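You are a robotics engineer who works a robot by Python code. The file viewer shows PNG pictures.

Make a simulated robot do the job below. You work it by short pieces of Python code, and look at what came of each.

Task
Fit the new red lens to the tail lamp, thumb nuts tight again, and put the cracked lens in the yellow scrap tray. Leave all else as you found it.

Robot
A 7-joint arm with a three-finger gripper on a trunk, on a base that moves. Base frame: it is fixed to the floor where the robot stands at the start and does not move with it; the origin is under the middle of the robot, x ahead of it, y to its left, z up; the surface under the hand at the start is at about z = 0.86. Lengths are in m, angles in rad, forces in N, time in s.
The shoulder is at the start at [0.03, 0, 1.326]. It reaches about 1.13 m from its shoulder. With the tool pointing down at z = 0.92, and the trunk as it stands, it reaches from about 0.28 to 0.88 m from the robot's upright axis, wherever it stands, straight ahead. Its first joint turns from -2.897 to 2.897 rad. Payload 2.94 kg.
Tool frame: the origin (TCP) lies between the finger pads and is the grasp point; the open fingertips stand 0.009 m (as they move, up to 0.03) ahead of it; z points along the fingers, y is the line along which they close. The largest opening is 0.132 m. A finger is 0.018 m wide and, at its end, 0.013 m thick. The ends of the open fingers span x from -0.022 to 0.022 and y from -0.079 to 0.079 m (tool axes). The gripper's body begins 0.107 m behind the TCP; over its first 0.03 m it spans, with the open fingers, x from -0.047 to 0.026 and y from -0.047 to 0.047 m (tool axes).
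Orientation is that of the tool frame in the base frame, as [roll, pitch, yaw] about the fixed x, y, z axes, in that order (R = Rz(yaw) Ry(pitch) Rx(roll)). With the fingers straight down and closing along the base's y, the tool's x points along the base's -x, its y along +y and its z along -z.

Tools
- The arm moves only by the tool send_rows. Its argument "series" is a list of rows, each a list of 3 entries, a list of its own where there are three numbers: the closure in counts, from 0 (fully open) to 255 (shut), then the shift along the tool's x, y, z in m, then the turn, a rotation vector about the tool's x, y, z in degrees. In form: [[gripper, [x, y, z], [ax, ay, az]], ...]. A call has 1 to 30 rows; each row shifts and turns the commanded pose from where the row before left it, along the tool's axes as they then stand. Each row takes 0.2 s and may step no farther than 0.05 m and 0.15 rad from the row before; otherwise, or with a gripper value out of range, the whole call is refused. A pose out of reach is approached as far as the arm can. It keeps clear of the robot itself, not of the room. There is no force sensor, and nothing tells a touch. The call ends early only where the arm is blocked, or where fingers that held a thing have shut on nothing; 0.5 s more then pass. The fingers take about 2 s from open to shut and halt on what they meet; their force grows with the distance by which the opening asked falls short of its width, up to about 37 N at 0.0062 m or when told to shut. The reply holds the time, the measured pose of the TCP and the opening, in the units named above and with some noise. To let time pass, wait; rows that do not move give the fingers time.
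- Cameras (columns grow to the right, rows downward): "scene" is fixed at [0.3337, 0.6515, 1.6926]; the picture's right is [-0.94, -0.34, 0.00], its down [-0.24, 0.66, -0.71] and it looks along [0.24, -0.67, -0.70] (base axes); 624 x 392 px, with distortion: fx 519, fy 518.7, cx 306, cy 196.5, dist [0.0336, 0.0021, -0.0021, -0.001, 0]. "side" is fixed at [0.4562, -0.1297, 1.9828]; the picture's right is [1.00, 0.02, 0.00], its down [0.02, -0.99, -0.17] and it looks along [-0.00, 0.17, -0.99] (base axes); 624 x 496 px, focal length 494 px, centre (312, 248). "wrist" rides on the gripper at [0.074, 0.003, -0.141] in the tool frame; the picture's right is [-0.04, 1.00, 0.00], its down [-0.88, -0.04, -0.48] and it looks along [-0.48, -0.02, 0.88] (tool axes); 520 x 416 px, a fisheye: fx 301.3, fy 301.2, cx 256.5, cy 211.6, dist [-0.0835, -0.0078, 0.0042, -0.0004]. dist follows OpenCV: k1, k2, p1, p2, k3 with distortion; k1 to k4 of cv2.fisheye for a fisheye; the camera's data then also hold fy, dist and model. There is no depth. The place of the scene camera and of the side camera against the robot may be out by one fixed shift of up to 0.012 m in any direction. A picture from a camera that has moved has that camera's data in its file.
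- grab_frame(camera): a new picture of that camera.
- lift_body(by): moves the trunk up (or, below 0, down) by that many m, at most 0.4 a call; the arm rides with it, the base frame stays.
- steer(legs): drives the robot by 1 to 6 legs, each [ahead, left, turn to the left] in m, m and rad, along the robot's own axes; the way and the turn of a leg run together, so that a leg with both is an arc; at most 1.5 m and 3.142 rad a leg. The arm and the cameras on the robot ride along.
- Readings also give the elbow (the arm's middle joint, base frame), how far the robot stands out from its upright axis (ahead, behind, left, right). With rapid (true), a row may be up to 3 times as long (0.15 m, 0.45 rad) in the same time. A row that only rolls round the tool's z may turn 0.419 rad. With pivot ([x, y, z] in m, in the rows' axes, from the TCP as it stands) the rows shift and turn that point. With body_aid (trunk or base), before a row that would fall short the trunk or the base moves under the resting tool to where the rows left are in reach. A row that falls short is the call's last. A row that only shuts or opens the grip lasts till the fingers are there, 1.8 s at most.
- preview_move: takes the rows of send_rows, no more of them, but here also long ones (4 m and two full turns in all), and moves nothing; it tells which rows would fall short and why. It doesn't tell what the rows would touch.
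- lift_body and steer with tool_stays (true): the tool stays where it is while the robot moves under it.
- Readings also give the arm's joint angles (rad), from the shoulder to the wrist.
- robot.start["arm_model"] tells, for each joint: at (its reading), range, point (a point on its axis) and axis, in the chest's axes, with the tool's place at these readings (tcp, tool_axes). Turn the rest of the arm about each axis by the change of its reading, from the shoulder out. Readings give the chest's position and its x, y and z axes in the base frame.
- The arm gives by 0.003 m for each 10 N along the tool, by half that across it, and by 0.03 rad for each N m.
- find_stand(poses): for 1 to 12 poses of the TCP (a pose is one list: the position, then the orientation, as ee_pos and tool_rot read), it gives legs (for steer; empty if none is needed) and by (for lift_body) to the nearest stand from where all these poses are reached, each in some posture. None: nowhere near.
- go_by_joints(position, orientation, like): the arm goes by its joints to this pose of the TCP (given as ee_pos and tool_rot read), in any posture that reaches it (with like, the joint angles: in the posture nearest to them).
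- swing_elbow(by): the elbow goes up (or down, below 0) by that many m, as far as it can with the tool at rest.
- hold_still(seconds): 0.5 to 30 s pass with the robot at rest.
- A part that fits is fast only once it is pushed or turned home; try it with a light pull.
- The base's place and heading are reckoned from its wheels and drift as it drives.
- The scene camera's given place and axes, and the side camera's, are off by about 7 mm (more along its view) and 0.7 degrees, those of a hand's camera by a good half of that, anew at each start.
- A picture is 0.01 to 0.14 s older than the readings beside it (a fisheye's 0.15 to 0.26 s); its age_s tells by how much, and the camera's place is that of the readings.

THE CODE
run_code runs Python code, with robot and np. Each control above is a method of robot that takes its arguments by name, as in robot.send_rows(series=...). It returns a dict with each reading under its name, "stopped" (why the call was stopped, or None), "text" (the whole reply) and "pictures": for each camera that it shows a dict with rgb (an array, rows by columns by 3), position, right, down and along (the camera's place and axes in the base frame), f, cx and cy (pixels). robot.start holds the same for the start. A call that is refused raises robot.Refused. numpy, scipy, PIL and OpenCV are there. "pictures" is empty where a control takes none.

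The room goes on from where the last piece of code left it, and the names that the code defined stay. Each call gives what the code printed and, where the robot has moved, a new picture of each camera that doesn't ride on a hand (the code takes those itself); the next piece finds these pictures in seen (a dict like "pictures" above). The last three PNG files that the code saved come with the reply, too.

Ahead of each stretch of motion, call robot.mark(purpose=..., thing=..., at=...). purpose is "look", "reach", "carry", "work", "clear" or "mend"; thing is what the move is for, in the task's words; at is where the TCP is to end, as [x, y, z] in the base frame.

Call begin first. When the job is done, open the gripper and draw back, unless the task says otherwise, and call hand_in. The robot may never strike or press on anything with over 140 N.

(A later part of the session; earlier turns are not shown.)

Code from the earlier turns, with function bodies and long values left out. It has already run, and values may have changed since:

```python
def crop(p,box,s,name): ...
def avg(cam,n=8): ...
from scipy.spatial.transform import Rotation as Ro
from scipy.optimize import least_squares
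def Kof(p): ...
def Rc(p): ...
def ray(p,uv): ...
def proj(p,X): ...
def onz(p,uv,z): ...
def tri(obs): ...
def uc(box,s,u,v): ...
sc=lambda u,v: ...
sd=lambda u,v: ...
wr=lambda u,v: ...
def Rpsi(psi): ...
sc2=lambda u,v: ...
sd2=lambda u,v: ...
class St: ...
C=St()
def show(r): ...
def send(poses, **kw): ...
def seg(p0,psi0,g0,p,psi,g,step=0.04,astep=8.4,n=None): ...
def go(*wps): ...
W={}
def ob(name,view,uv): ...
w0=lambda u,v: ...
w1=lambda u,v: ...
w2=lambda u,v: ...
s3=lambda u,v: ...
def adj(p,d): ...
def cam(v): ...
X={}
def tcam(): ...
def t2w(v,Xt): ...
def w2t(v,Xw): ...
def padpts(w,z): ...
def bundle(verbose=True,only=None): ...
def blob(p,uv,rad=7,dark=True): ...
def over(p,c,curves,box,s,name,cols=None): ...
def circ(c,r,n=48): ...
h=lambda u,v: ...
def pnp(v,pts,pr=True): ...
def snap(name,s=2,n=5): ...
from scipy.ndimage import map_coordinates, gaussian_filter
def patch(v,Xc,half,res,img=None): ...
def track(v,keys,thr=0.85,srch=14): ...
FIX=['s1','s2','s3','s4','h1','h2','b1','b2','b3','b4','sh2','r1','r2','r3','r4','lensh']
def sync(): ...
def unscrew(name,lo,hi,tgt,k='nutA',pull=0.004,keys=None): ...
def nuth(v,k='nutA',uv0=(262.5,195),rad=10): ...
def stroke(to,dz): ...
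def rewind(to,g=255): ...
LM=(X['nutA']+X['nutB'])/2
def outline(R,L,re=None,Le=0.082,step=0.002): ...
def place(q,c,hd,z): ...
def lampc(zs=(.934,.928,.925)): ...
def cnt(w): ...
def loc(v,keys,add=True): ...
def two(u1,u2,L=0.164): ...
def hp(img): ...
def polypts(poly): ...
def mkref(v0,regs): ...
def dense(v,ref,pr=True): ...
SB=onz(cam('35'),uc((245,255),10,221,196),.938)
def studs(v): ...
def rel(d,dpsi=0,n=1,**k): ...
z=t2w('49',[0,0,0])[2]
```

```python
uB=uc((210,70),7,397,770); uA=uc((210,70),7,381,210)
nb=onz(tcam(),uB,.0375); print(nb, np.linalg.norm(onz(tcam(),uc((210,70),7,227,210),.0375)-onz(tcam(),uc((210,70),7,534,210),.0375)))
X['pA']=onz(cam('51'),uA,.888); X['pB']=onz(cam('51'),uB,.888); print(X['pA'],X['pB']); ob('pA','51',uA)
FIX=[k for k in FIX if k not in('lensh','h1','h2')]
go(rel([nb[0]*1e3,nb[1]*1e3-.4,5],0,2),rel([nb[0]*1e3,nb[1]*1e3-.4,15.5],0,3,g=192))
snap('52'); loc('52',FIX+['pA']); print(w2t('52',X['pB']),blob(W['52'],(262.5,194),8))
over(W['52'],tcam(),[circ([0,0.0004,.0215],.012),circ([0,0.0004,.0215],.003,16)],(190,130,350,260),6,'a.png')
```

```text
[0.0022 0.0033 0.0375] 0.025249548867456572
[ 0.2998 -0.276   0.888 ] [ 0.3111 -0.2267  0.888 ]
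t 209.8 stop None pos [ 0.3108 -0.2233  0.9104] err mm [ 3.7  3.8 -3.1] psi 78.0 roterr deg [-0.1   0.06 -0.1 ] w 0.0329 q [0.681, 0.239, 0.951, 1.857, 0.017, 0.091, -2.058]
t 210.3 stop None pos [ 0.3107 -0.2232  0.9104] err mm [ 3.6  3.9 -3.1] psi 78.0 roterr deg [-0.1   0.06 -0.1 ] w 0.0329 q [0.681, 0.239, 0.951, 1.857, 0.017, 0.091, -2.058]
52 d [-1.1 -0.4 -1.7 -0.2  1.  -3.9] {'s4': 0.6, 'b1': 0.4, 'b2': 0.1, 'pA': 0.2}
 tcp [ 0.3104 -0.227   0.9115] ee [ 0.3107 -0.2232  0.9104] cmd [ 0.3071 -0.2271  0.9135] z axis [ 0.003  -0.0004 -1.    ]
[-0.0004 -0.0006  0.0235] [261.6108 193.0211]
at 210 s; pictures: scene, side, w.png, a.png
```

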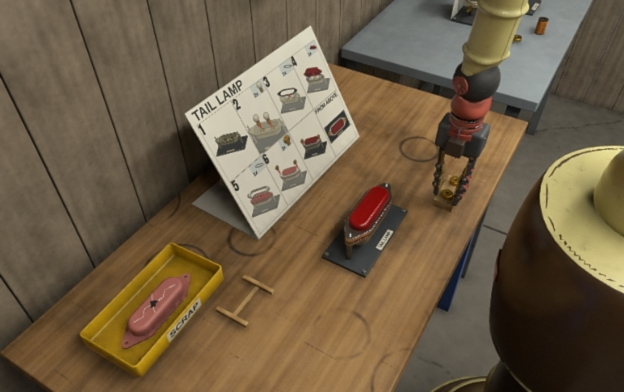

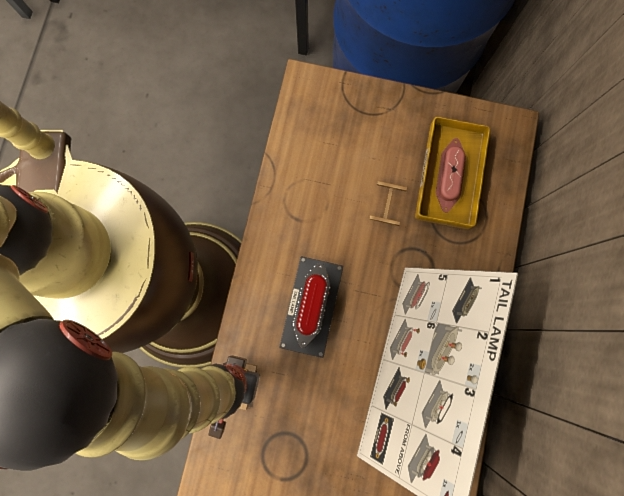

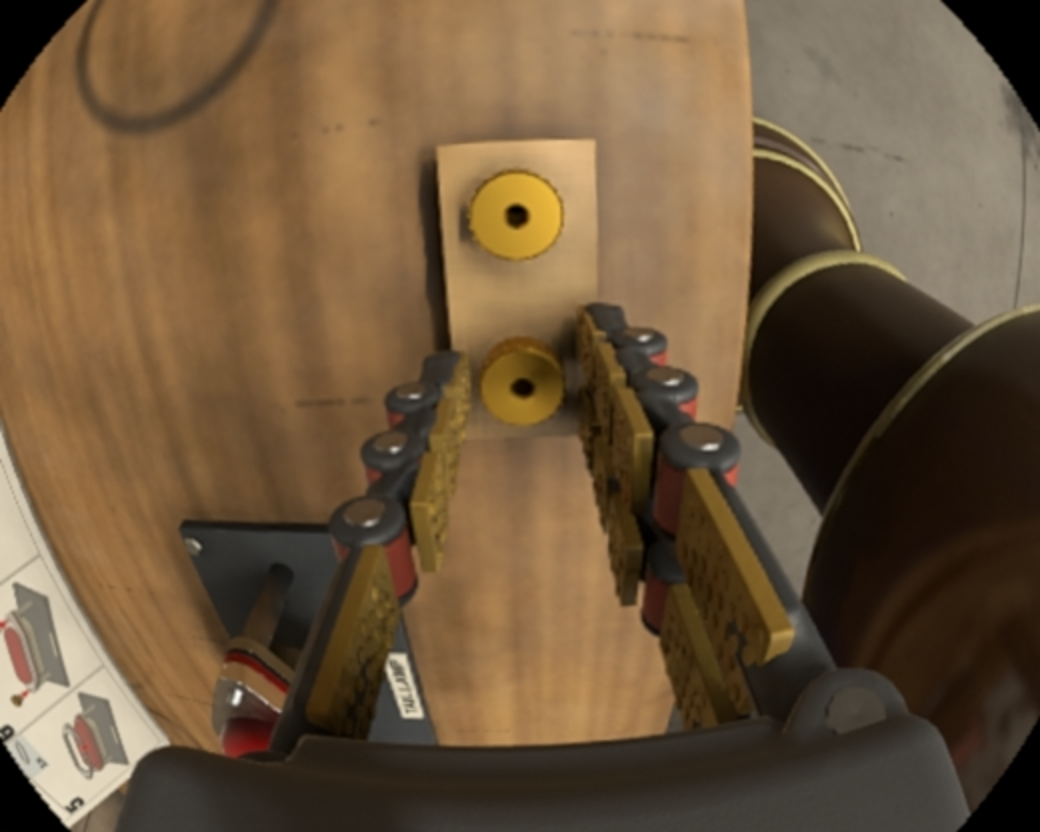

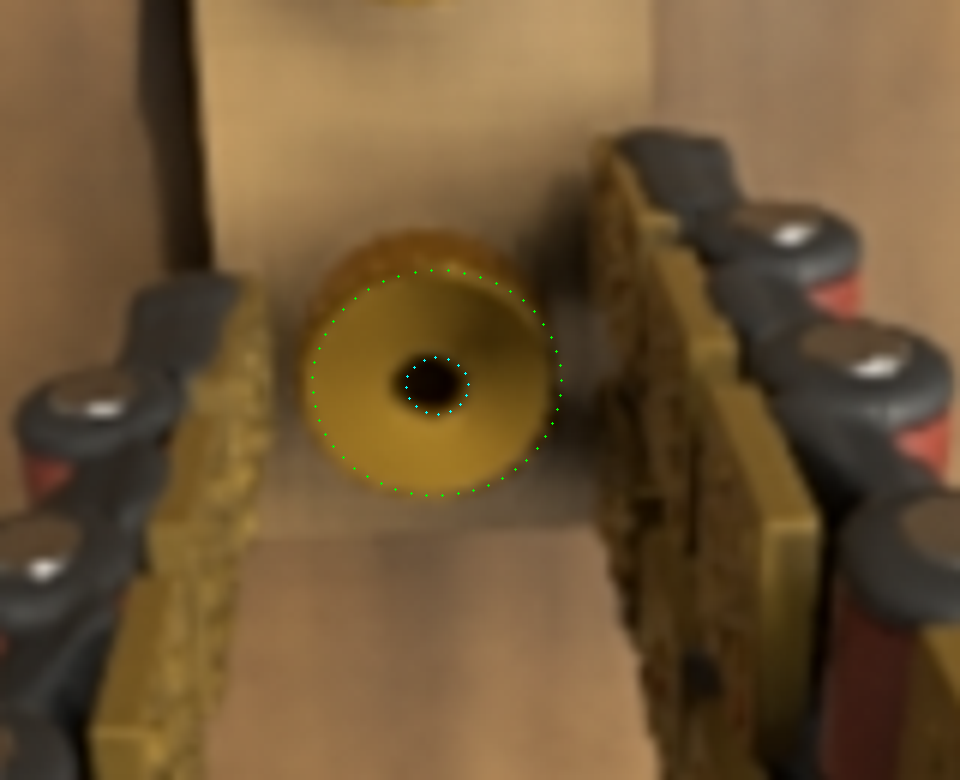

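```python
go(rel([-0.2,-0.8,1.3]),dict(g=255,n=1))
snap('53'); loc('53',FIX+['pA']); print(w2t('53',X['pB']),blob(W['53'],(262.5,194),8))
assert 0.022<C.r['width']<0.026
robot.mark(purpose='carry',thing='far thumb nut',at=[0.472,0.003,0.984])
sync()
go(dict(p=C.p+[0,0,0.020],n=3),dict(p=[0.325,-0.20,0.985],psi=102),dict(p=[0.44,-0.01,1.015],psi=146),dict(p=[0.4718,0.003,1.005],psi=158,n=2),dict(p=[0.4718,0.003,0.993],psi=162,n=2))
snap('54'); loc('54',FIX); print(w2t('54',SB),blob(W['54'],(262.5,194),10))
crop(avg('scene'),(320,195,380,265),14,'b.png')
```

```text
t 211.6 stop None pos [ 0.3102 -0.226   0.9097] err mm [ 2.2  1.1 -2.5] psi 78.0 roterr deg [ 0.21 -0.14  0.01] w 0.0235 q [0.684, 0.241, 0.953, 1.854, 0.066, 0.093, -2.114]
t 212.1 stop None pos [ 0.3101 -0.226   0.9097] err mm [ 2.1  1.1 -2.5] psi 78.0 roterr deg [ 0.18 -0.25 -0.1 ] w 0.0235 q [0.684, 0.239, 0.955, 1.854, 0.073, 0.093, -2.119]
53 d [-0.1  0.3 -0.4 -0.6  0.8 -3.2] {'s4': 0.4, 'b1': 0.3, 'b2': 0.3, 'pA': 0.1}
 tcp [ 0.3108 -0.2272  0.911 ] ee [ 0.3101 -0.226   0.9097] cmd [ 0.308  -0.2271  0.9122] z axis [ 0.0043  0.0043 -1.    ]
[-0.0004 -0.0002  0.023 ] [262.4177 193.8557]
t 216.5 stop None pos [0.4703 0.0035 0.9945] err mm [-1.5  0.5  1.5] psi 162.0 roterr deg [ 0.12 -0.1  -0.11] w 0.0235 q [-0.005, 0.182, 0.792, 1.801, 0.009, 0.358, -2.829]
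t 217.0 stop None pos [0.4702 0.0039 0.9956] err mm [-1.6  0.9  2.6] psi 162.0 roterr deg [ 0.07 -0.08 -0.11] w 0.0235 q [-0.007, 0.18, 0.794, 1.805, 0.007, 0.358, -2.826]
54 d [-0.  -1.3  0.3 -0.4  4.7 -1. ] {'s3': 0.3, 's4': 0.4, 'b1': 0.6, 'b2': 1.7, 'b3': 0.1, 'b4': 0.3, 'r1': 0.0, 'r2': 0.2, 'r3': 0.3, 'r4': 1.2}
 tcp [0.4701 0.0038 0.9944] ee [0.4702 0.0039 0.9956] cmd [0.4718 0.003  0.993 ] z axis [-0.0001  0.0004 -1.    ]
[0.002  0.0004 0.0564] [262.3191 194.6935]
at 217 s; pictures: scene, side, w.png, b.png
```

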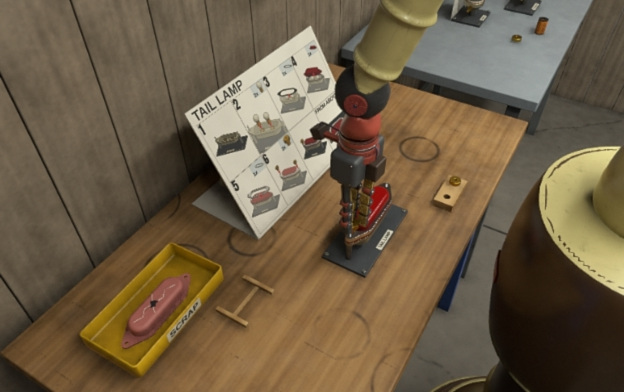

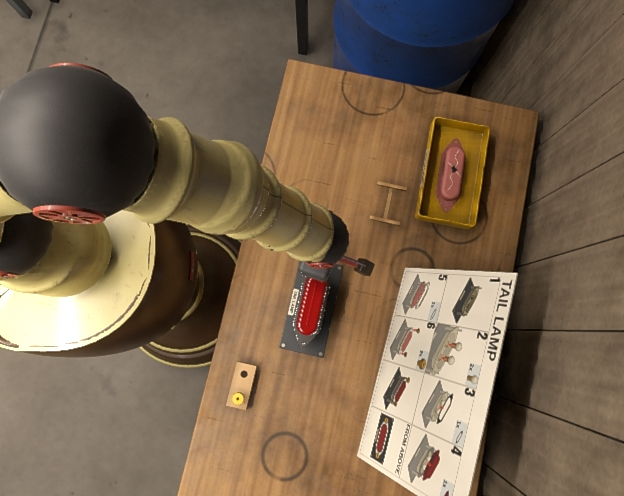

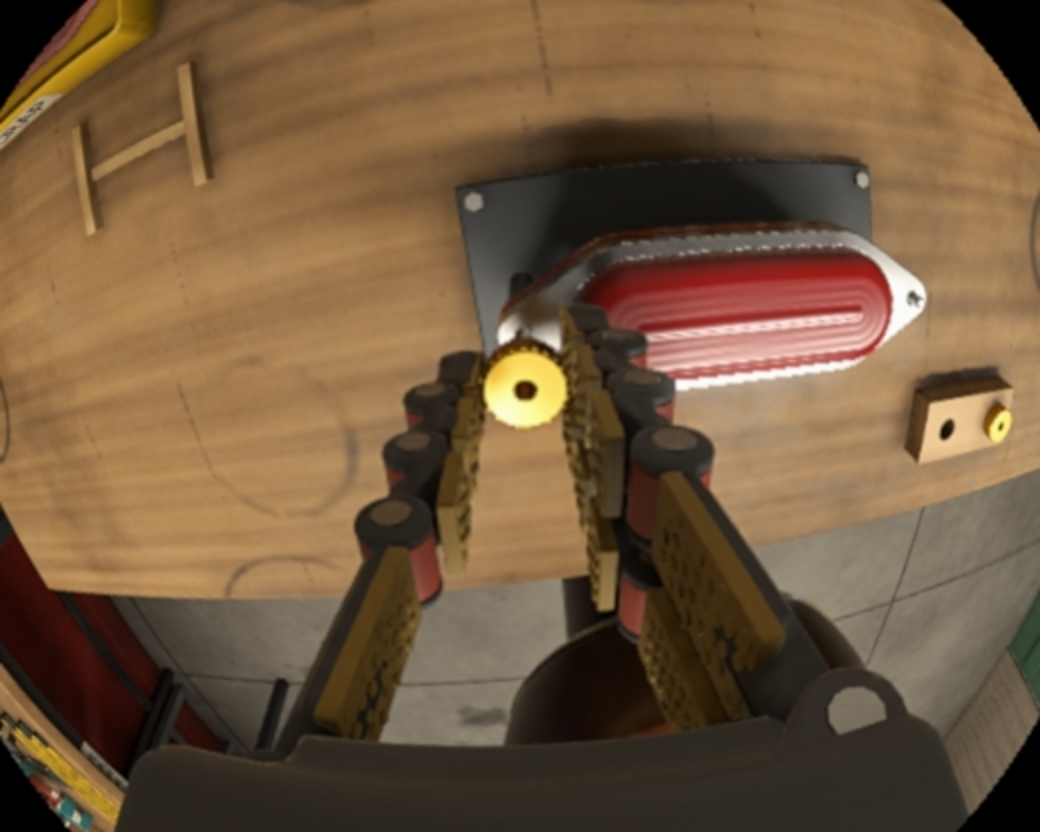

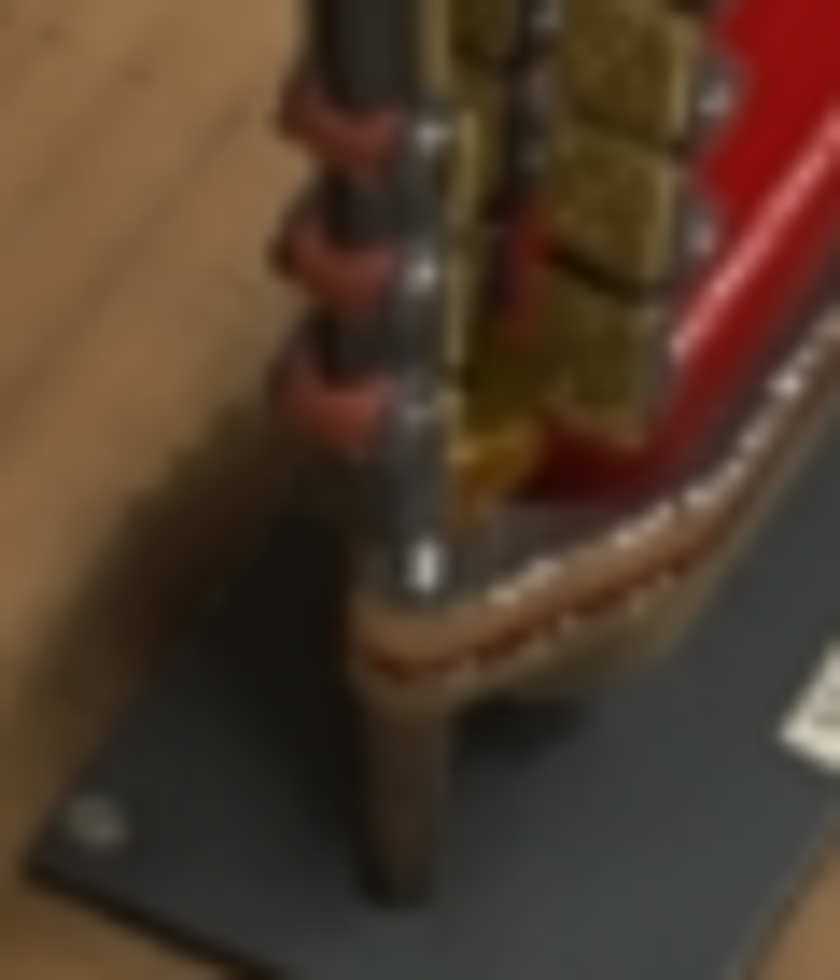

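```python
REFB=mkref('22',[([(170,20),(900,20),(960,140),(450,165),(430,330),(380,420),(340,570),(60,570),(20,400),(40,160)],.858),([(445,175),(890,155),(890,225),(600,235),(470,300)],.864)])
def axispt(v,k):
    uv=blob(W[v],(262.5,194),10); c=cam(v); d=ray(c,uv)
    s=np.dot(X[k][:2]-c['position'][:2],d[:2])/np.dot(d[:2],d[:2]); return c['position']+s*d
AB=axispt('22','nutB'); print(AB)
for v in['21','24','54']:
    dense(v,REFB); print(np.round(w2t(v,AB)*1e3,2),np.round((axispt(v,'nutB')-X['nutB'])*1e3,2))
dense('20',REFB); print(np.round((axispt('20','nutB')-X['nutB'])*1e3,2))
for z in (.021,.022,.023): print(onz(tcam(),blob(W['54'],(262.5,194),10),z))
def nutw(v):
    im=W[v]['rgb'].astype(float); g=im[...,0]+im[...,1]; u=blob(W[v],(262.5,194),10); pts=[]
    for a in np.linspace(0,2*np.pi,72,endpoint=False):
        r=np.arange(14,26,.1); q=u+r[:,None]*[np.cos(a),np.sin(a)]; pr=map_coordinates(g,[q[:,1],q[:,0]],order=3); pts.append(q[np.argmin(np.gradient(pr))])
    Q=np.array([onz(tcam(),q,.022) for q in pts])[:,:2]
    r=least_squares(lambda c:(np.linalg.norm(Q-c[:2],axis=1)-c[2])*1e4,[0,0,.012],loss='cauchy',x_scale=1e-3); return r.x*1e3
for v in ['4','7','8','9','10','12','15','21','22','24','54']: print(v,nutw(v))
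```

```text
[0.472  0.0028 0.96  ]
21 dense [-1.1 -1.9  0.7 -2.4  4.6 -2.5] med 0.086 tcp [0.4721 0.0032 0.9807] ee [0.4727 0.0034 0.9826]
[-0.03  0.48 20.77] [0.1  0.32 1.72]
24 dense [-2.3 -1.8  0.8 -3.2  5.4 -2.8] med 0.117 tcp [0.4741 0.003  0.9861] ee [0.4736 0.0035 0.9866]
[-1.8   1.11 26.17] [0.5  1.04 6.77]
54 dense [-0.8 -1.   0.7  0.8  6.1 -0.6] med 0.11 tcp [0.4701 0.0044 0.9941] ee [0.4702 0.0039 0.9956]
[ 2.27  0.92 34.17] [ 0.3   0.94 21.1 ]
20 dense [-1.2  0.2  1.3  3.8  3.2 -1.1] med 0.185 tcp [0.4705 0.0025 0.9789] ee [0.4718 0.0025 0.9798]
[-0.08  0.24  1.4 ]
[-0.0003  0.0003  0.021 ]
[-0.0008  0.0003  0.022 ]
[-0.0012  0.0003  0.023 ]
4 [-1.8235  0.3108 12.0515]
7 [-1.639   0.3426 12.0117]
8 [-0.9614  0.367  12.1014]
9 [-1.5671  0.3813 12.082 ]
10 [-0.3562  0.3097 12.1569]
12 [-0.3185  0.2483 11.8531]
15 [-0.0493  0.4016 11.9169]
21 [-0.4949  0.4204 12.1082]
22 [ 0.4755  0.3069 12.0928]
24 [-2.0776  0.29   12.1555]
54 [-0.9948  0.2852 12.0625]
at 217 s; pictures: none, as the robot has not moved
```

```python
go(rel([2.6,0.5,3],0,2),rel([2.6,0.5,8],0,2))
snap('55'); loc('55',FIX,False); dense('55',REFB); print(np.round(w2t('55',AB)*1e3,2),np.round(w2t('55',AB-[0,0,.024])*1e3,2),nutw('55'))
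```

```text
t 218.1 stop None pos [0.4743 0.0021 0.9846] err mm [ 0.2  0.4 -0.4] psi 162.0 roterr deg [ 0.07 -0.08 -0.11] w 0.0235 q [-0.002, 0.206, 0.799, 1.784, 0.009, 0.346, -2.833]
t 218.6 stop None pos [0.4743 0.0021 0.9847] err mm [ 0.2  0.4 -0.3] psi 162.0 roterr deg [ 0.07 -0.08 -0.11] w 0.0235 q [-0.002, 0.204, 0.799, 1.785, 0.009, 0.346, -2.833]
55 d [-1.  -1.3 -0.  -0.4  5.4 -2.1] {'s3': 0.3, 's4': 0.4, 'b1': 0.6, 'b2': 2.7, 'b3': 0.2, 'b4': 0.4, 'r1': 0.2, 'r2': 0.2, 'r3': 0.1, 'r4': 1.1}
 tcp [0.4734 0.0021 0.9843] ee [0.4743 0.0021 0.9847] cmd [0.4741 0.0017 0.985 ] z axis [ 0.0014 -0.0013 -1.    ]
55 dense [-1.2 -2.   0.  -2.6  6.  -2.9] med 0.105 tcp [0.4737 0.0021 0.9841] ee [0.4743 0.0021 0.9847]
[-1.81 -0.13 24.11] [-1.81 -0.15 48.11] [-1.0062  0.2806 12.0599]
at 219 s; pictures: scene, side, w.png
```

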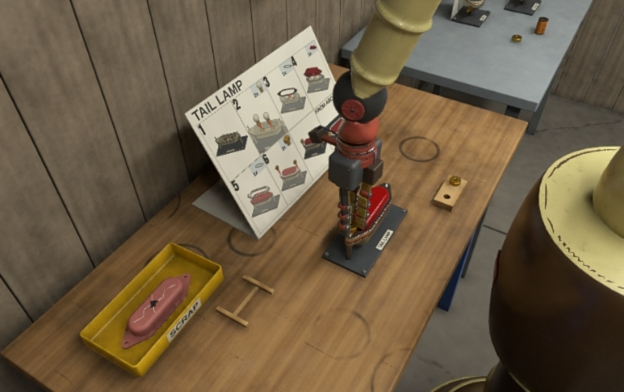

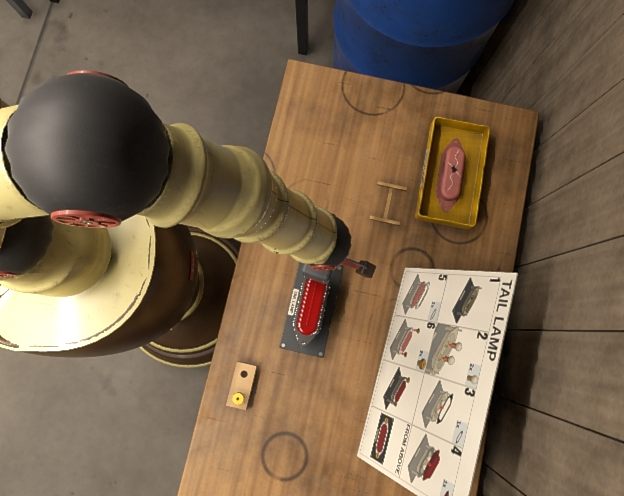

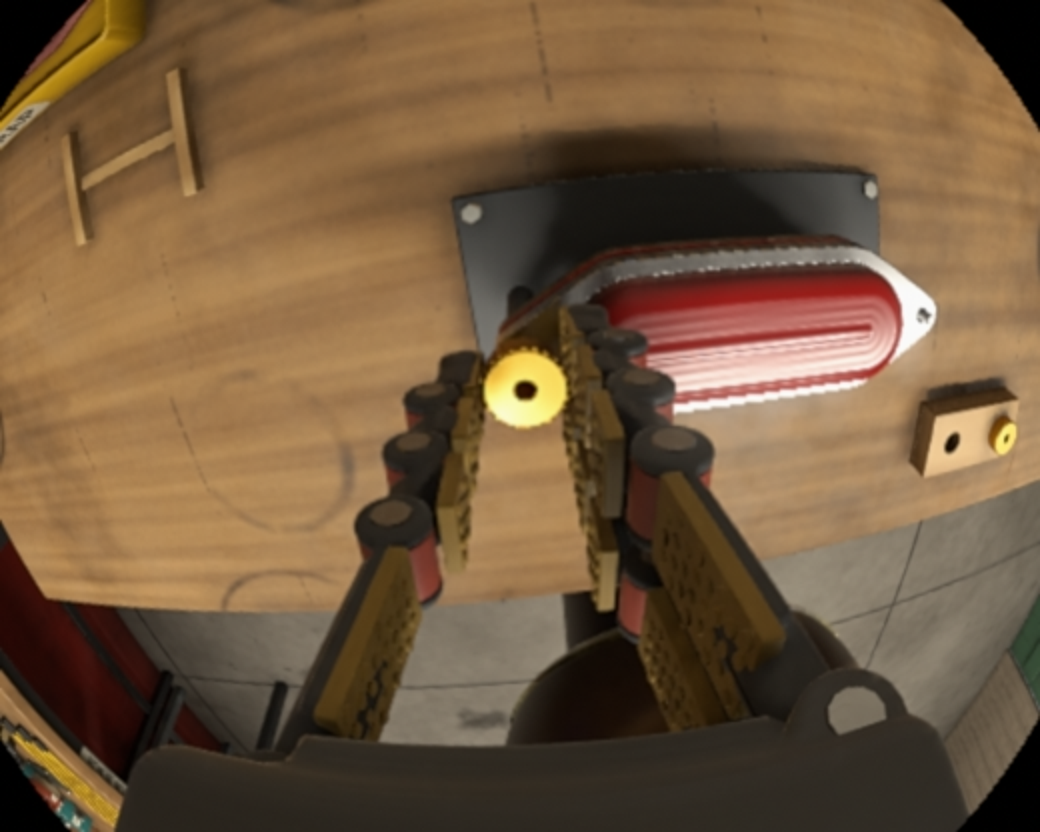

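```python
go(rel([-1.2,-0.4,0.3],0,1),rel([-1.2,-0.4,3.5],0,2))
snap('56'); loc('56',FIX,False); dense('56',REFB); print(np.round(w2t('56',AB)*1e3,2),nutw('56'),np.round((axispt('56','nutB')-X['nutB'])*1e3,2))
```

```text
t 219.4 stop None pos [0.4731 0.0042 0.9831] err mm [-0.   1.7  1.6] psi 162.0 roterr deg [ 0.16  0.01 -0.11] w 0.0235 q [-0.002, 0.208, 0.803, 1.784, 0.012, 0.342, -2.834]
t 219.9 stop None pos [0.4731 0.0043 0.9831] err mm [-0.   1.8  1.6] psi 162.0 roterr deg [ 0.12 -0.1  -0.11] w 0.0235 q [-0.002, 0.208, 0.803, 1.784, 0.01, 0.34, -2.833]
56 d [-1.1 -0.8  1.4 -0.8  5.2 -2.2] {'s3': 0.5, 's4': 0.4, 'b1': 0.6, 'b2': 2.2, 'b3': 0.2, 'b4': 0.4, 'r1': 0.0, 'r2': 0.4, 'r3': 0.3, 'r4': 1.1}
 tcp [0.472  0.0027 0.9823] ee [0.4731 0.0043 0.9831] cmd [0.4731 0.0025 0.9815] z axis [ 0.0016 -0.0002 -1.    ]
56 dense [-1.4 -1.7  1.4 -3.4  5.9 -2.6] med 0.096 tcp [0.4726 0.0028 0.982 ] ee [0.4731 0.0043 0.9831]
[-0.49  0.22 22.07] [-0.7521  0.3143 12.0354] [0.08 0.26 2.89]
at 220 s; pictures: scene, side, w.png
```

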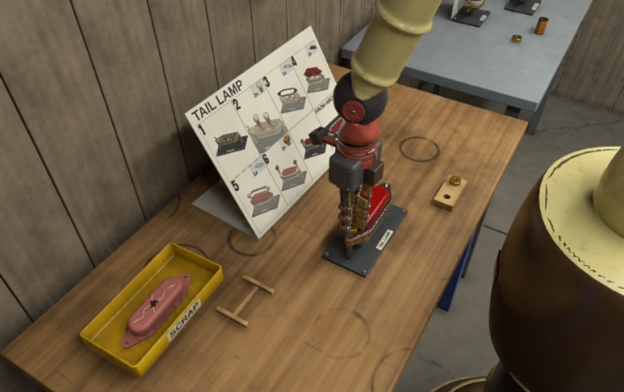

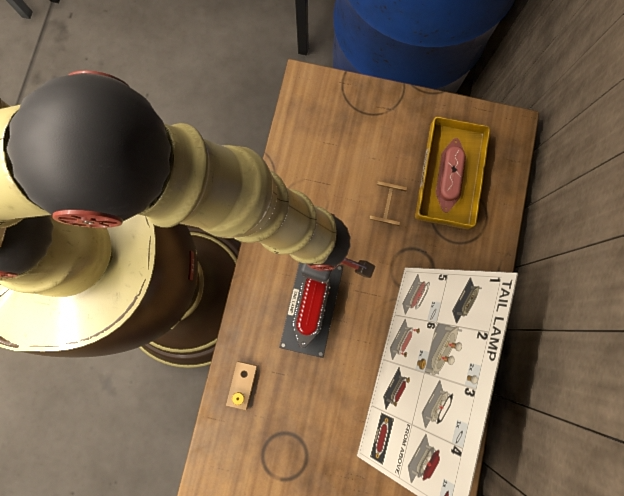

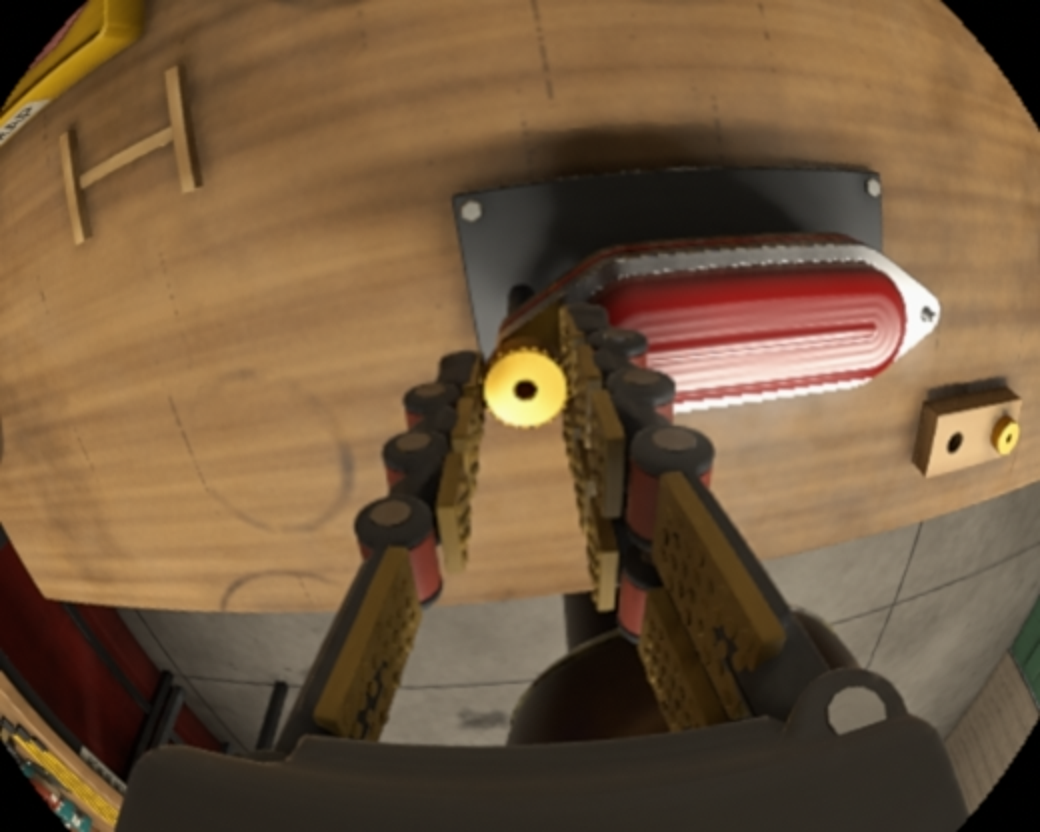

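```python
robot.mark(purpose='work',thing='far thumb nut',at=[0.472,0.003,0.980])
go(dict(psi=120,astep=14),dict(psi=4,astep=23.9),dict(p=C.p+[0,0,-0.0006],psi=-4,n=1),dict(psi=-162,astep=23.9))
snap('57')
REFB2=mkref('20',[([(170,20),(700,20),(930,200),(1000,330),(870,360),(530,165),(420,340),(330,490),(20,340),(40,160)],.858),([(530,165),(870,370),(850,410),(640,290),(470,290)],.864),([(740,5),(880,5),(1030,180),(1030,300)],'sheet')])
def nutB(v,ref):
    loc(v,FIX,False); dense(v,ref); print('  >> nut',np.round((axispt(v,'nutB')-X['nutB'])*1e3,2),nutw(v))
print('tight ref',np.round((axispt('20','nutB')-X['nutB'])*1e3,2),t2w('20',[0,0,0]))
nutB('57',REFB2)
go(rel([0,0,-4],0,2))
snap('58'); nutB('58',REFB2)
```

```text
t 223.6 stop None pos [0.4732 0.0034 0.9834] err mm [0.1 0.9 2.5] psi -162.0 roterr deg [ 0.12 -0.26  0.16] w 0.0235 q [-0.002, 0.216, 0.789, 1.796, 0.009, 0.332, 2.82]
t 224.1 stop None pos [0.4732 0.0034 0.9834] err mm [0.1 0.9 2.5] psi -162.0 roterr deg [ 0.09 -0.15  0.05] w 0.0235 q [-0.003, 0.218, 0.789, 1.794, 0.007, 0.333, 2.822]
tight ref [-0.08  0.24  1.4 ] [0.4705 0.0025 0.9789]
57 d [-0.2  0.4 -1.2 -1.   1.7 -1.9] {'s3': 0.1, 's4': 0.2, 'b1': 0.8}
 tcp [0.4717 0.0025 0.9823] ee [0.4732 0.0034 0.9834] cmd [0.4731 0.0025 0.9809] z axis [ 0.0045  0.001  -1.    ]
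57 dense [-0.8  0.7 -0.2  1.9  2.8 -0.6] med 0.087 tcp [0.4713 0.0028 0.9814] ee [0.4732 0.0034 0.9834]
  >> nut [-0.08  0.23  3.75] [-0.8942  0.3422 12.0859]
t 224.7 stop None pos [0.4732 0.0034 0.9834] err mm [ 0.1  0.9 -1.5] psi -162.0 roterr deg [ 0.09 -0.15  0.05] w 0.0235 q [-0.003, 0.215, 0.789, 1.798, 0.007, 0.332, 2.824]
t 225.2 stop None pos [0.4733 0.0034 0.9834] err mm [ 0.2  0.9 -1.5] psi -162.0 roterr deg [ 0.14 -0.14  0.05] w 0.0235 q [-0.002, 0.215, 0.789, 1.798, 0.009, 0.333, 2.82]
58 d [-0.1  0.5 -1.3 -1.   1.8 -2. ] {'s3': 0.1, 's4': 0.2, 'b1': 0.8}
 tcp [0.4718 0.0024 0.9825] ee [0.4733 0.0034 0.9834] cmd [0.4731 0.0025 0.9849] z axis [ 0.0035  0.0016 -1.    ]
58 dense [-1.   0.9 -0.1  2.7  3.8 -0.1] med 0.089 tcp [0.4713 0.0029 0.9814] ee [0.4733 0.0034 0.9834]
  >> nut [-0.08  0.25  3.81] [-0.8279  0.3221 12.0405]
at 225 s; pictures: scene, side, w.png
```

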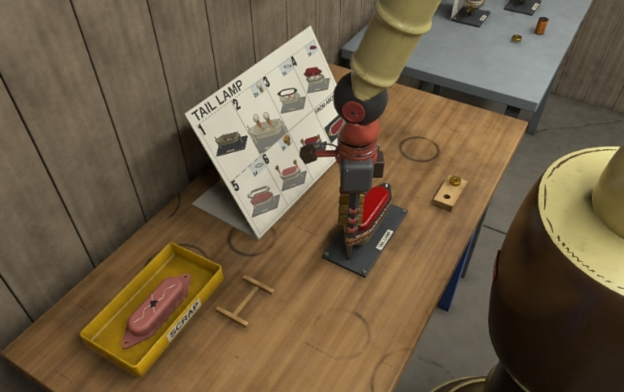

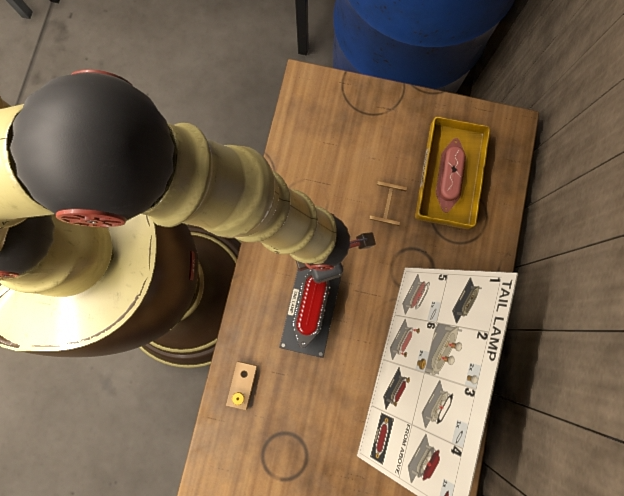

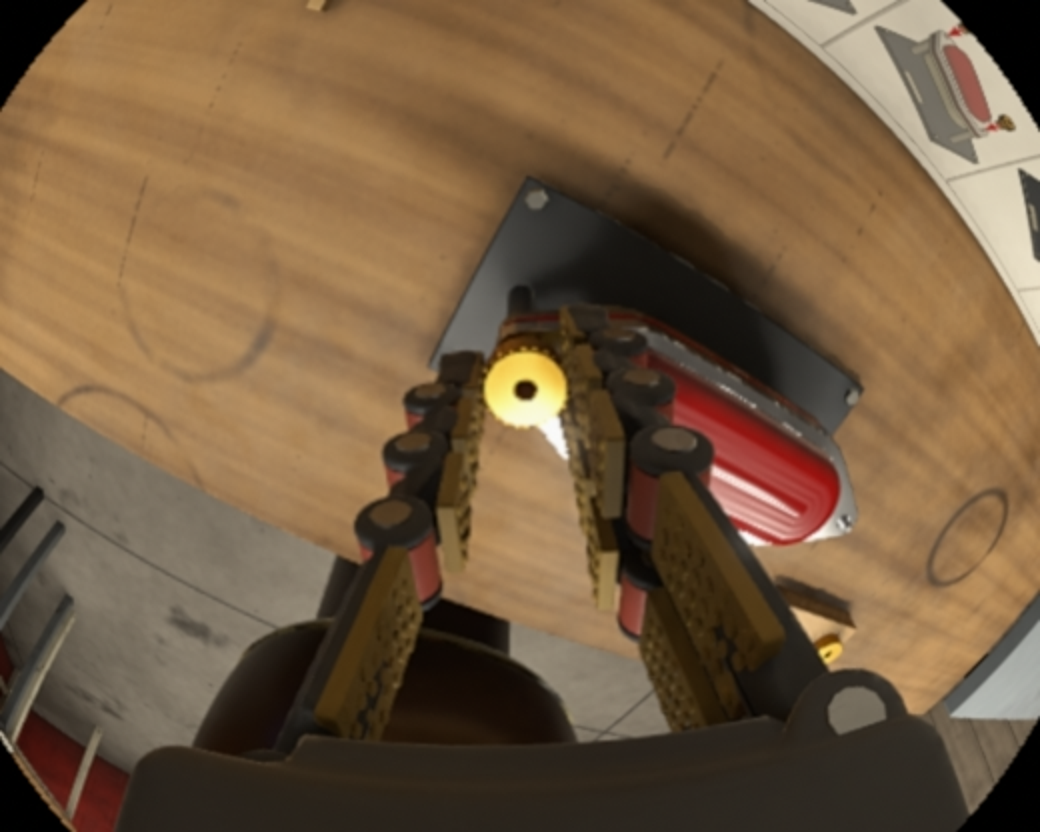

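```python
vi=[58]
def nv(): vi[0]+=1; return str(vi[0])
def regrip(hi,ref,A,k,ztool=22.):
    go(dict(g=192,n=1),dict(psi=hi,astep=23.9))
    v=nv(); snap(v); pnp(v,track(v,FIX),False); dense(v,ref)
    e=w2t(v,axispt(v,k))*1e3-[0,0.35,ztool]; print('  offset',e)
    assert np.abs(e).max()<6
    e=np.where(np.abs(e)>0.6,e*0.8,0)
    if np.any(e): go(rel(e),dict(g=255,n=1))
    else: go(dict(g=255,n=1))
for i in range(2):
    regrip(162,REFB,AB,'nutB',22.5); stroke(-162,-0.0007); v=nv(); snap(v); nutB(v,REFB2)
```

```text
t 229.1 stop None pos [0.4725 0.0021 0.9852] err mm [-0.6 -0.4  0.3] psi 162.0 roterr deg [ 0.16 -0.35  0.35] w 0.0324 q [0.0, 0.199, 0.803, 1.791, 0.01, 0.337, -2.845]
t 229.6 stop None pos [0.4727 0.0021 0.9851] err mm [-0.4 -0.4  0.2] psi 162.0 roterr deg [ 0.25 -0.44  0.01] w 0.0324 q [0.0, 0.199, 0.803, 1.791, 0.012, 0.337, -2.84]
59 dense [-0.8 -0.9  1.2 -2.8  4.9 -3.8] med 0.102 tcp [0.4718 0.0021 0.9841] ee [0.4727 0.0021 0.9851]
  offset [-0.0981 -0.9487  1.7473]
t 230.7 stop None pos [0.4727 0.0031 0.9841] err mm [-0.6 -0.1  0.6] psi 162.0 roterr deg [ 0.14 -0.41  0.12] w 0.0245 q [-0.003, 0.204, 0.803, 1.787, 0.007, 0.337, -2.834]
t 234.2 stop None pos [0.4712 0.0035 0.9825] err mm [-2.1  0.3 -0.3] psi -162.0 roterr deg [ 0.   -0.12  0.05] w 0.0236 q [-0.003, 0.223, 0.778, 1.801, 0.007, 0.332, 2.824]
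t 234.7 stop None pos [0.4712 0.0035 0.9825] err mm [-2.1  0.3 -0.3] psi -162.0 roterr deg [ 0.   -0.12  0.05] w 0.0236 q [-0.005, 0.223, 0.778, 1.801, 0.007, 0.332, 2.824]
60 d [ 0.5 -1.  -0.6 -0.4  1.9 -2.8] {'s3': 0.1, 's4': 0.3, 'b1': 0.8}
 tcp [0.4726 0.0025 0.9833] ee [0.4712 0.0035 0.9825] cmd [0.4733 0.0032 0.9828] z axis [ 0.0028  0.0029 -1.    ]
60 dense [-0.5 -0.6  1.   3.4  4.4 -0.9] med 0.091 tcp [0.4717 0.003  0.9818] ee [0.4712 0.0035 0.9825]
  >> nut [-0.06  0.19  3.15] [-0.8814  0.3718 11.9833]
t 238.6 stop None pos [0.4716 0.004  0.9822] err mm [-1.7  0.8 -0.6] psi 162.0 roterr deg [-0.1  -0.03  0.07] w 0.0325 q [-0.007, 0.213, 0.798, 1.785, -0.003, 0.34, -2.819]
t 239.1 stop None pos [0.4716 0.004  0.9823] err mm [-1.7  0.8 -0.5] psi 162.0 roterr deg [-0.12 -0.08 -0.05] w 0.0325 q [-0.007, 0.213, 0.798, 1.785, -0.003, 0.34, -2.815]
61 dense [-0.6 -1.8  1.1 -1.4  5.5 -2.6] med 0.108 tcp [0.473  0.0034 0.9814] ee [0.4716 0.004  0.9823]
  offset [-0.7726  0.6817 -0.2199]
t 240.4 stop None pos [0.4716 0.0036 0.9819] err mm [-1.   0.7 -0.9] psi 162.0 roterr deg [-0.04 -0.41 -0.11] w 0.0241 q [-0.003, 0.206, 0.801, 1.792, 0.005, 0.33, -2.826]
t 243.8 stop None pos [0.4724 0.0037 0.983 ] err mm [-0.2  0.8  0.9] psi -162.0 roterr deg [-0.12 -0.1   0.28] w 0.0241 q [-0.005, 0.229, 0.768, 1.81, -0.002, 0.326, 2.831]
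t 244.3 stop None pos [0.4724 0.0037 0.983 ] err mm [-0.2  0.8  0.9] psi -162.0 roterr deg [-0.05 -0.14  0.33] w 0.0241 q [-0.005, 0.229, 0.768, 1.81, -0.002, 0.326, 2.829]
62 d [ 0.5  0.2 -0.4 -0.9  1.5 -1.5] {'s3': 0.1, 's4': 0.3, 'b1': 0.6}
 tcp [0.4716 0.0027 0.982 ] ee [0.4724 0.0037 0.983 ] cmd [0.4726 0.0029 0.9821] z axis [ 0.003  -0.0023 -1.    ]
62 dense [0.  0.9 0.8 3.5 1.6 0.9] med 0.083 tcp [0.471 0.003 0.981] ee [0.4724 0.0037 0.983 ]
  >> nut [-0.08  0.24  2.43] [-0.1468  0.4639 11.9897]
at 244 s; pictures: scene, side, w.png
```

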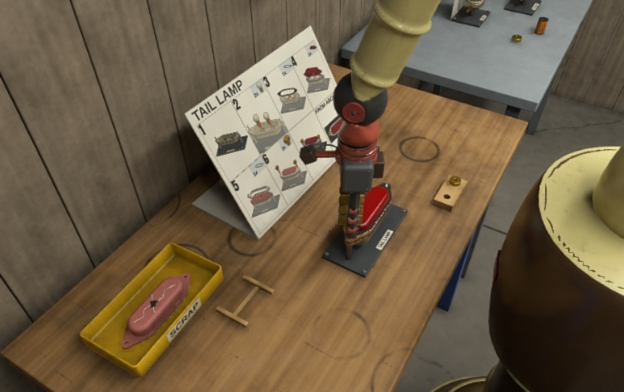

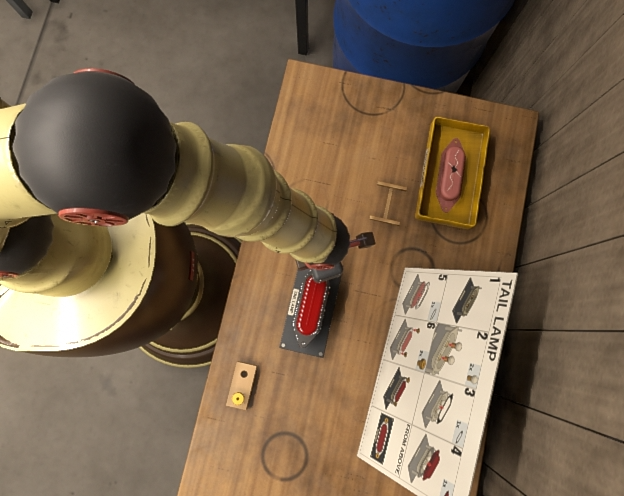

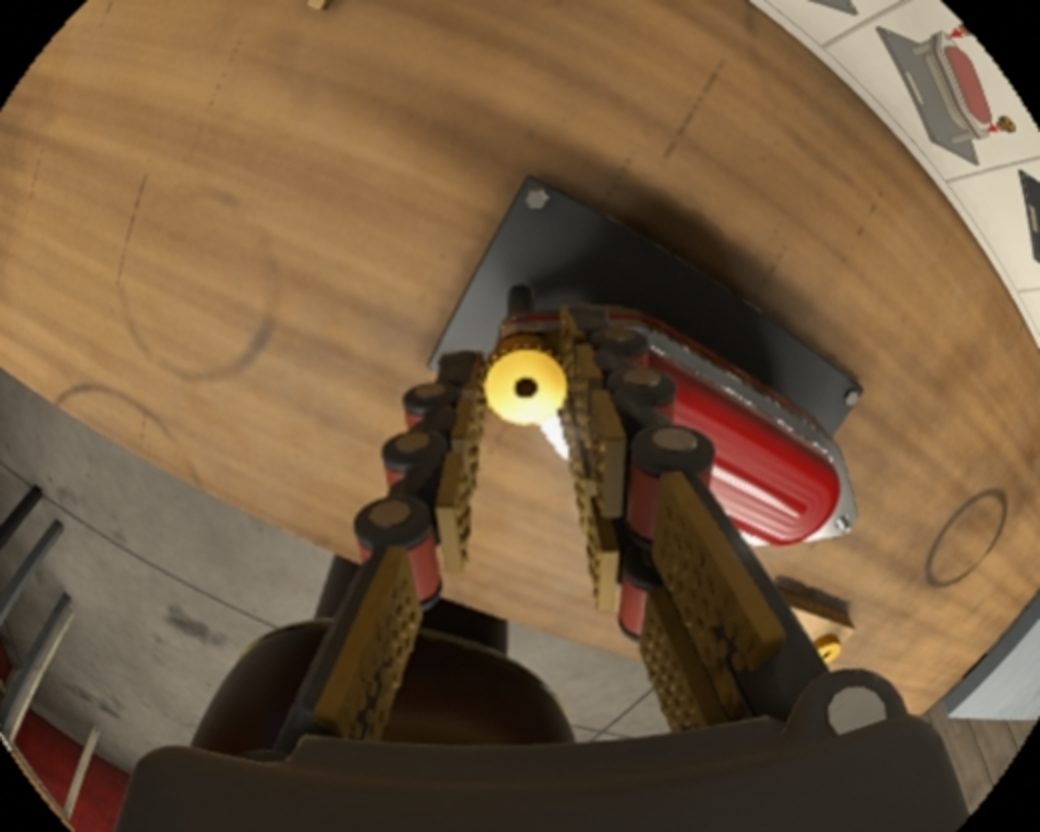

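```python
regrip(162,REFB,AB,'nutB',22.); stroke(-162,-0.0007); v=nv(); snap(v); nutB(v,REFB2)
regrip(162,REFB,AB,'nutB',21.7)
v=nv(); snap(v); nutB(v,REFB)
def lag(): return np.degrees((Ro.from_euler('xyz',C.r['tool_rot'])*Rpsi(C.psi).inv()).as_rotvec()[2])
go(dict(psi=72,astep=18)); v=nv(); snap(v); print(lag())
```

```text
t 248.3 stop None pos [0.4725 0.0048 0.9834] err mm [-0.1  1.9  1.3] psi 162.0 roterr deg [-0.14 -0.14  0.07] w 0.0329 q [-0.009, 0.222, 0.78, 1.799, 0.002, 0.333, -2.822]
t 248.8 stop None pos [0.4721 0.0043 0.9835] err mm [-0.5  1.4  1.4] psi 162.0 roterr deg [-0.12 -0.08 -0.22] w 0.0329 q [-0.007, 0.22, 0.78, 1.801, 0.002, 0.333, -2.819]
63 dense [-1.2 -1.4  0.3 -1.6  6.6 -0.5] med 0.096 tcp [0.4716 0.004  0.9815] ee [0.4721 0.0043 0.9835]
  offset [0.7515 0.9203 1.0427]
t 250.0 stop None pos [0.4719 0.0029 0.9824] err mm [-1.   0.9  1.1] psi 162.0 roterr deg [-0.12 -0.08 -0.11] w 0.024 q [-0.005, 0.223, 0.78, 1.799, 0.002, 0.333, -2.822]
t 253.5 stop None pos [0.4724 0.0031 0.9811] err mm [-0.5  1.1  0.5] psi -162.0 roterr deg [ 0.   -0.12 -0.12] w 0.024 q [0.0, 0.23, 0.773, 1.803, 0.009, 0.33, 2.822]
t 254.0 stop None pos [0.4724 0.0031 0.9811] err mm [-0.5  1.1  0.5] psi -162.0 roterr deg [ 0.   -0.12 -0.12] w 0.024 q [-0.002, 0.23, 0.773, 1.803, 0.009, 0.33, 2.822]
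64 d [-0.5  0.6  0.2 -1.1  0.9 -1.6] {'s3': 0.0, 's4': 0.4, 'b1': 0.8}
 tcp [0.4723 0.0025 0.9817] ee [0.4724 0.0031 0.9811] cmd [0.4729 0.002  0.9806] z axis [ 0.0007  0.0018 -1.    ]
64 dense [-1.3  1.5  1.8  4.6  2.7  0.3] med 0.086 tcp [0.4714 0.0028 0.9803] ee [0.4724 0.0031 0.9811]
  >> nut [-0.02  0.07  1.63] [-0.5183  0.3911 12.0393]
t 257.9 stop None pos [0.4724 0.0028 0.9818] err mm [-0.5  0.8  1.2] psi 162.0 roterr deg [ 0.16 -0.17  0.12] w 0.0329 q [0.0, 0.211, 0.805, 1.784, 0.014, 0.335, -2.843]
t 258.4 stop None pos [0.4726 0.0015 0.9798] err mm [-0.3 -0.5 -0.8] psi 162.0 roterr deg [ 0.16 -0.17  0.01] w 0.0329 q [0.002, 0.211, 0.805, 1.784, 0.016, 0.335, -2.845]
65 dense [-2.3 -2.6  0.6 -3.3  6.9 -2.4] med 0.106 tcp [0.473  0.0022 0.9798] ee [0.4726 0.0015 0.9798]
  offset [-1.1034 -0.4137  0.684 ]
t 259.7 stop None pos [0.4709 0.0023 0.9799] err mm [-1.2  0.  -0.1] psi 162.0 roterr deg [ 0.27 -0.03 -0.05] w 0.0241 q [0.0, 0.211, 0.805, 1.785, 0.017, 0.335, -2.845]
t 260.2 stop None pos [0.4709 0.0023 0.9799] err mm [-1.2  0.  -0.1] psi 162.0 roterr deg [ 0.27 -0.03 -0.05] w 0.0241 q [0.0, 0.211, 0.805, 1.785, 0.017, 0.335, -2.845]
66 d [ 0.  -0.9  0.  -0.4  4.1 -1.1] {'s3': 0.4, 's4': 0.5, 'b2': 2.2, 'b3': 0.3, 'b4': 0.4, 'r1': 0.1, 'r2': 0.2, 'r3': 0.2, 'r4': 1.4}
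 tcp [0.4716 0.0028 0.9796] ee [0.4709 0.0023 0.9799] cmd [0.4721 0.0023 0.98  ] z axis [ 0.0002  0.003  -1.    ]
66 dense [-0.5 -1.6  0.1 -2.   5.7 -1.9] med 0.089 tcp [0.472  0.003  0.9794] ee [0.4709 0.0023 0.9799]
  >> nut [ 0.1   0.29 -0.17] [-0.0958  0.3003 12.0314]
t 261.6 stop None pos [0.473  0.0033 0.9806] err mm [0.9 1.  0.6] psi 72.0 roterr deg [-0.1  -0.3   0.28] w 0.0241 q [-0.003, 0.213, 0.801, 1.789, 0.003, 0.33, -1.262]
t 262.1 stop None pos [0.473  0.0033 0.9806] err mm [0.9 1.  0.6] psi 72.0 roterr deg [ 0.01 -0.34  0.28] w 0.0241 q [-0.002, 0.213, 0.801, 1.789, 0.003, 0.328, -1.264]
0.283613245243295
at 262 s; pictures: scene, side, w.png
```

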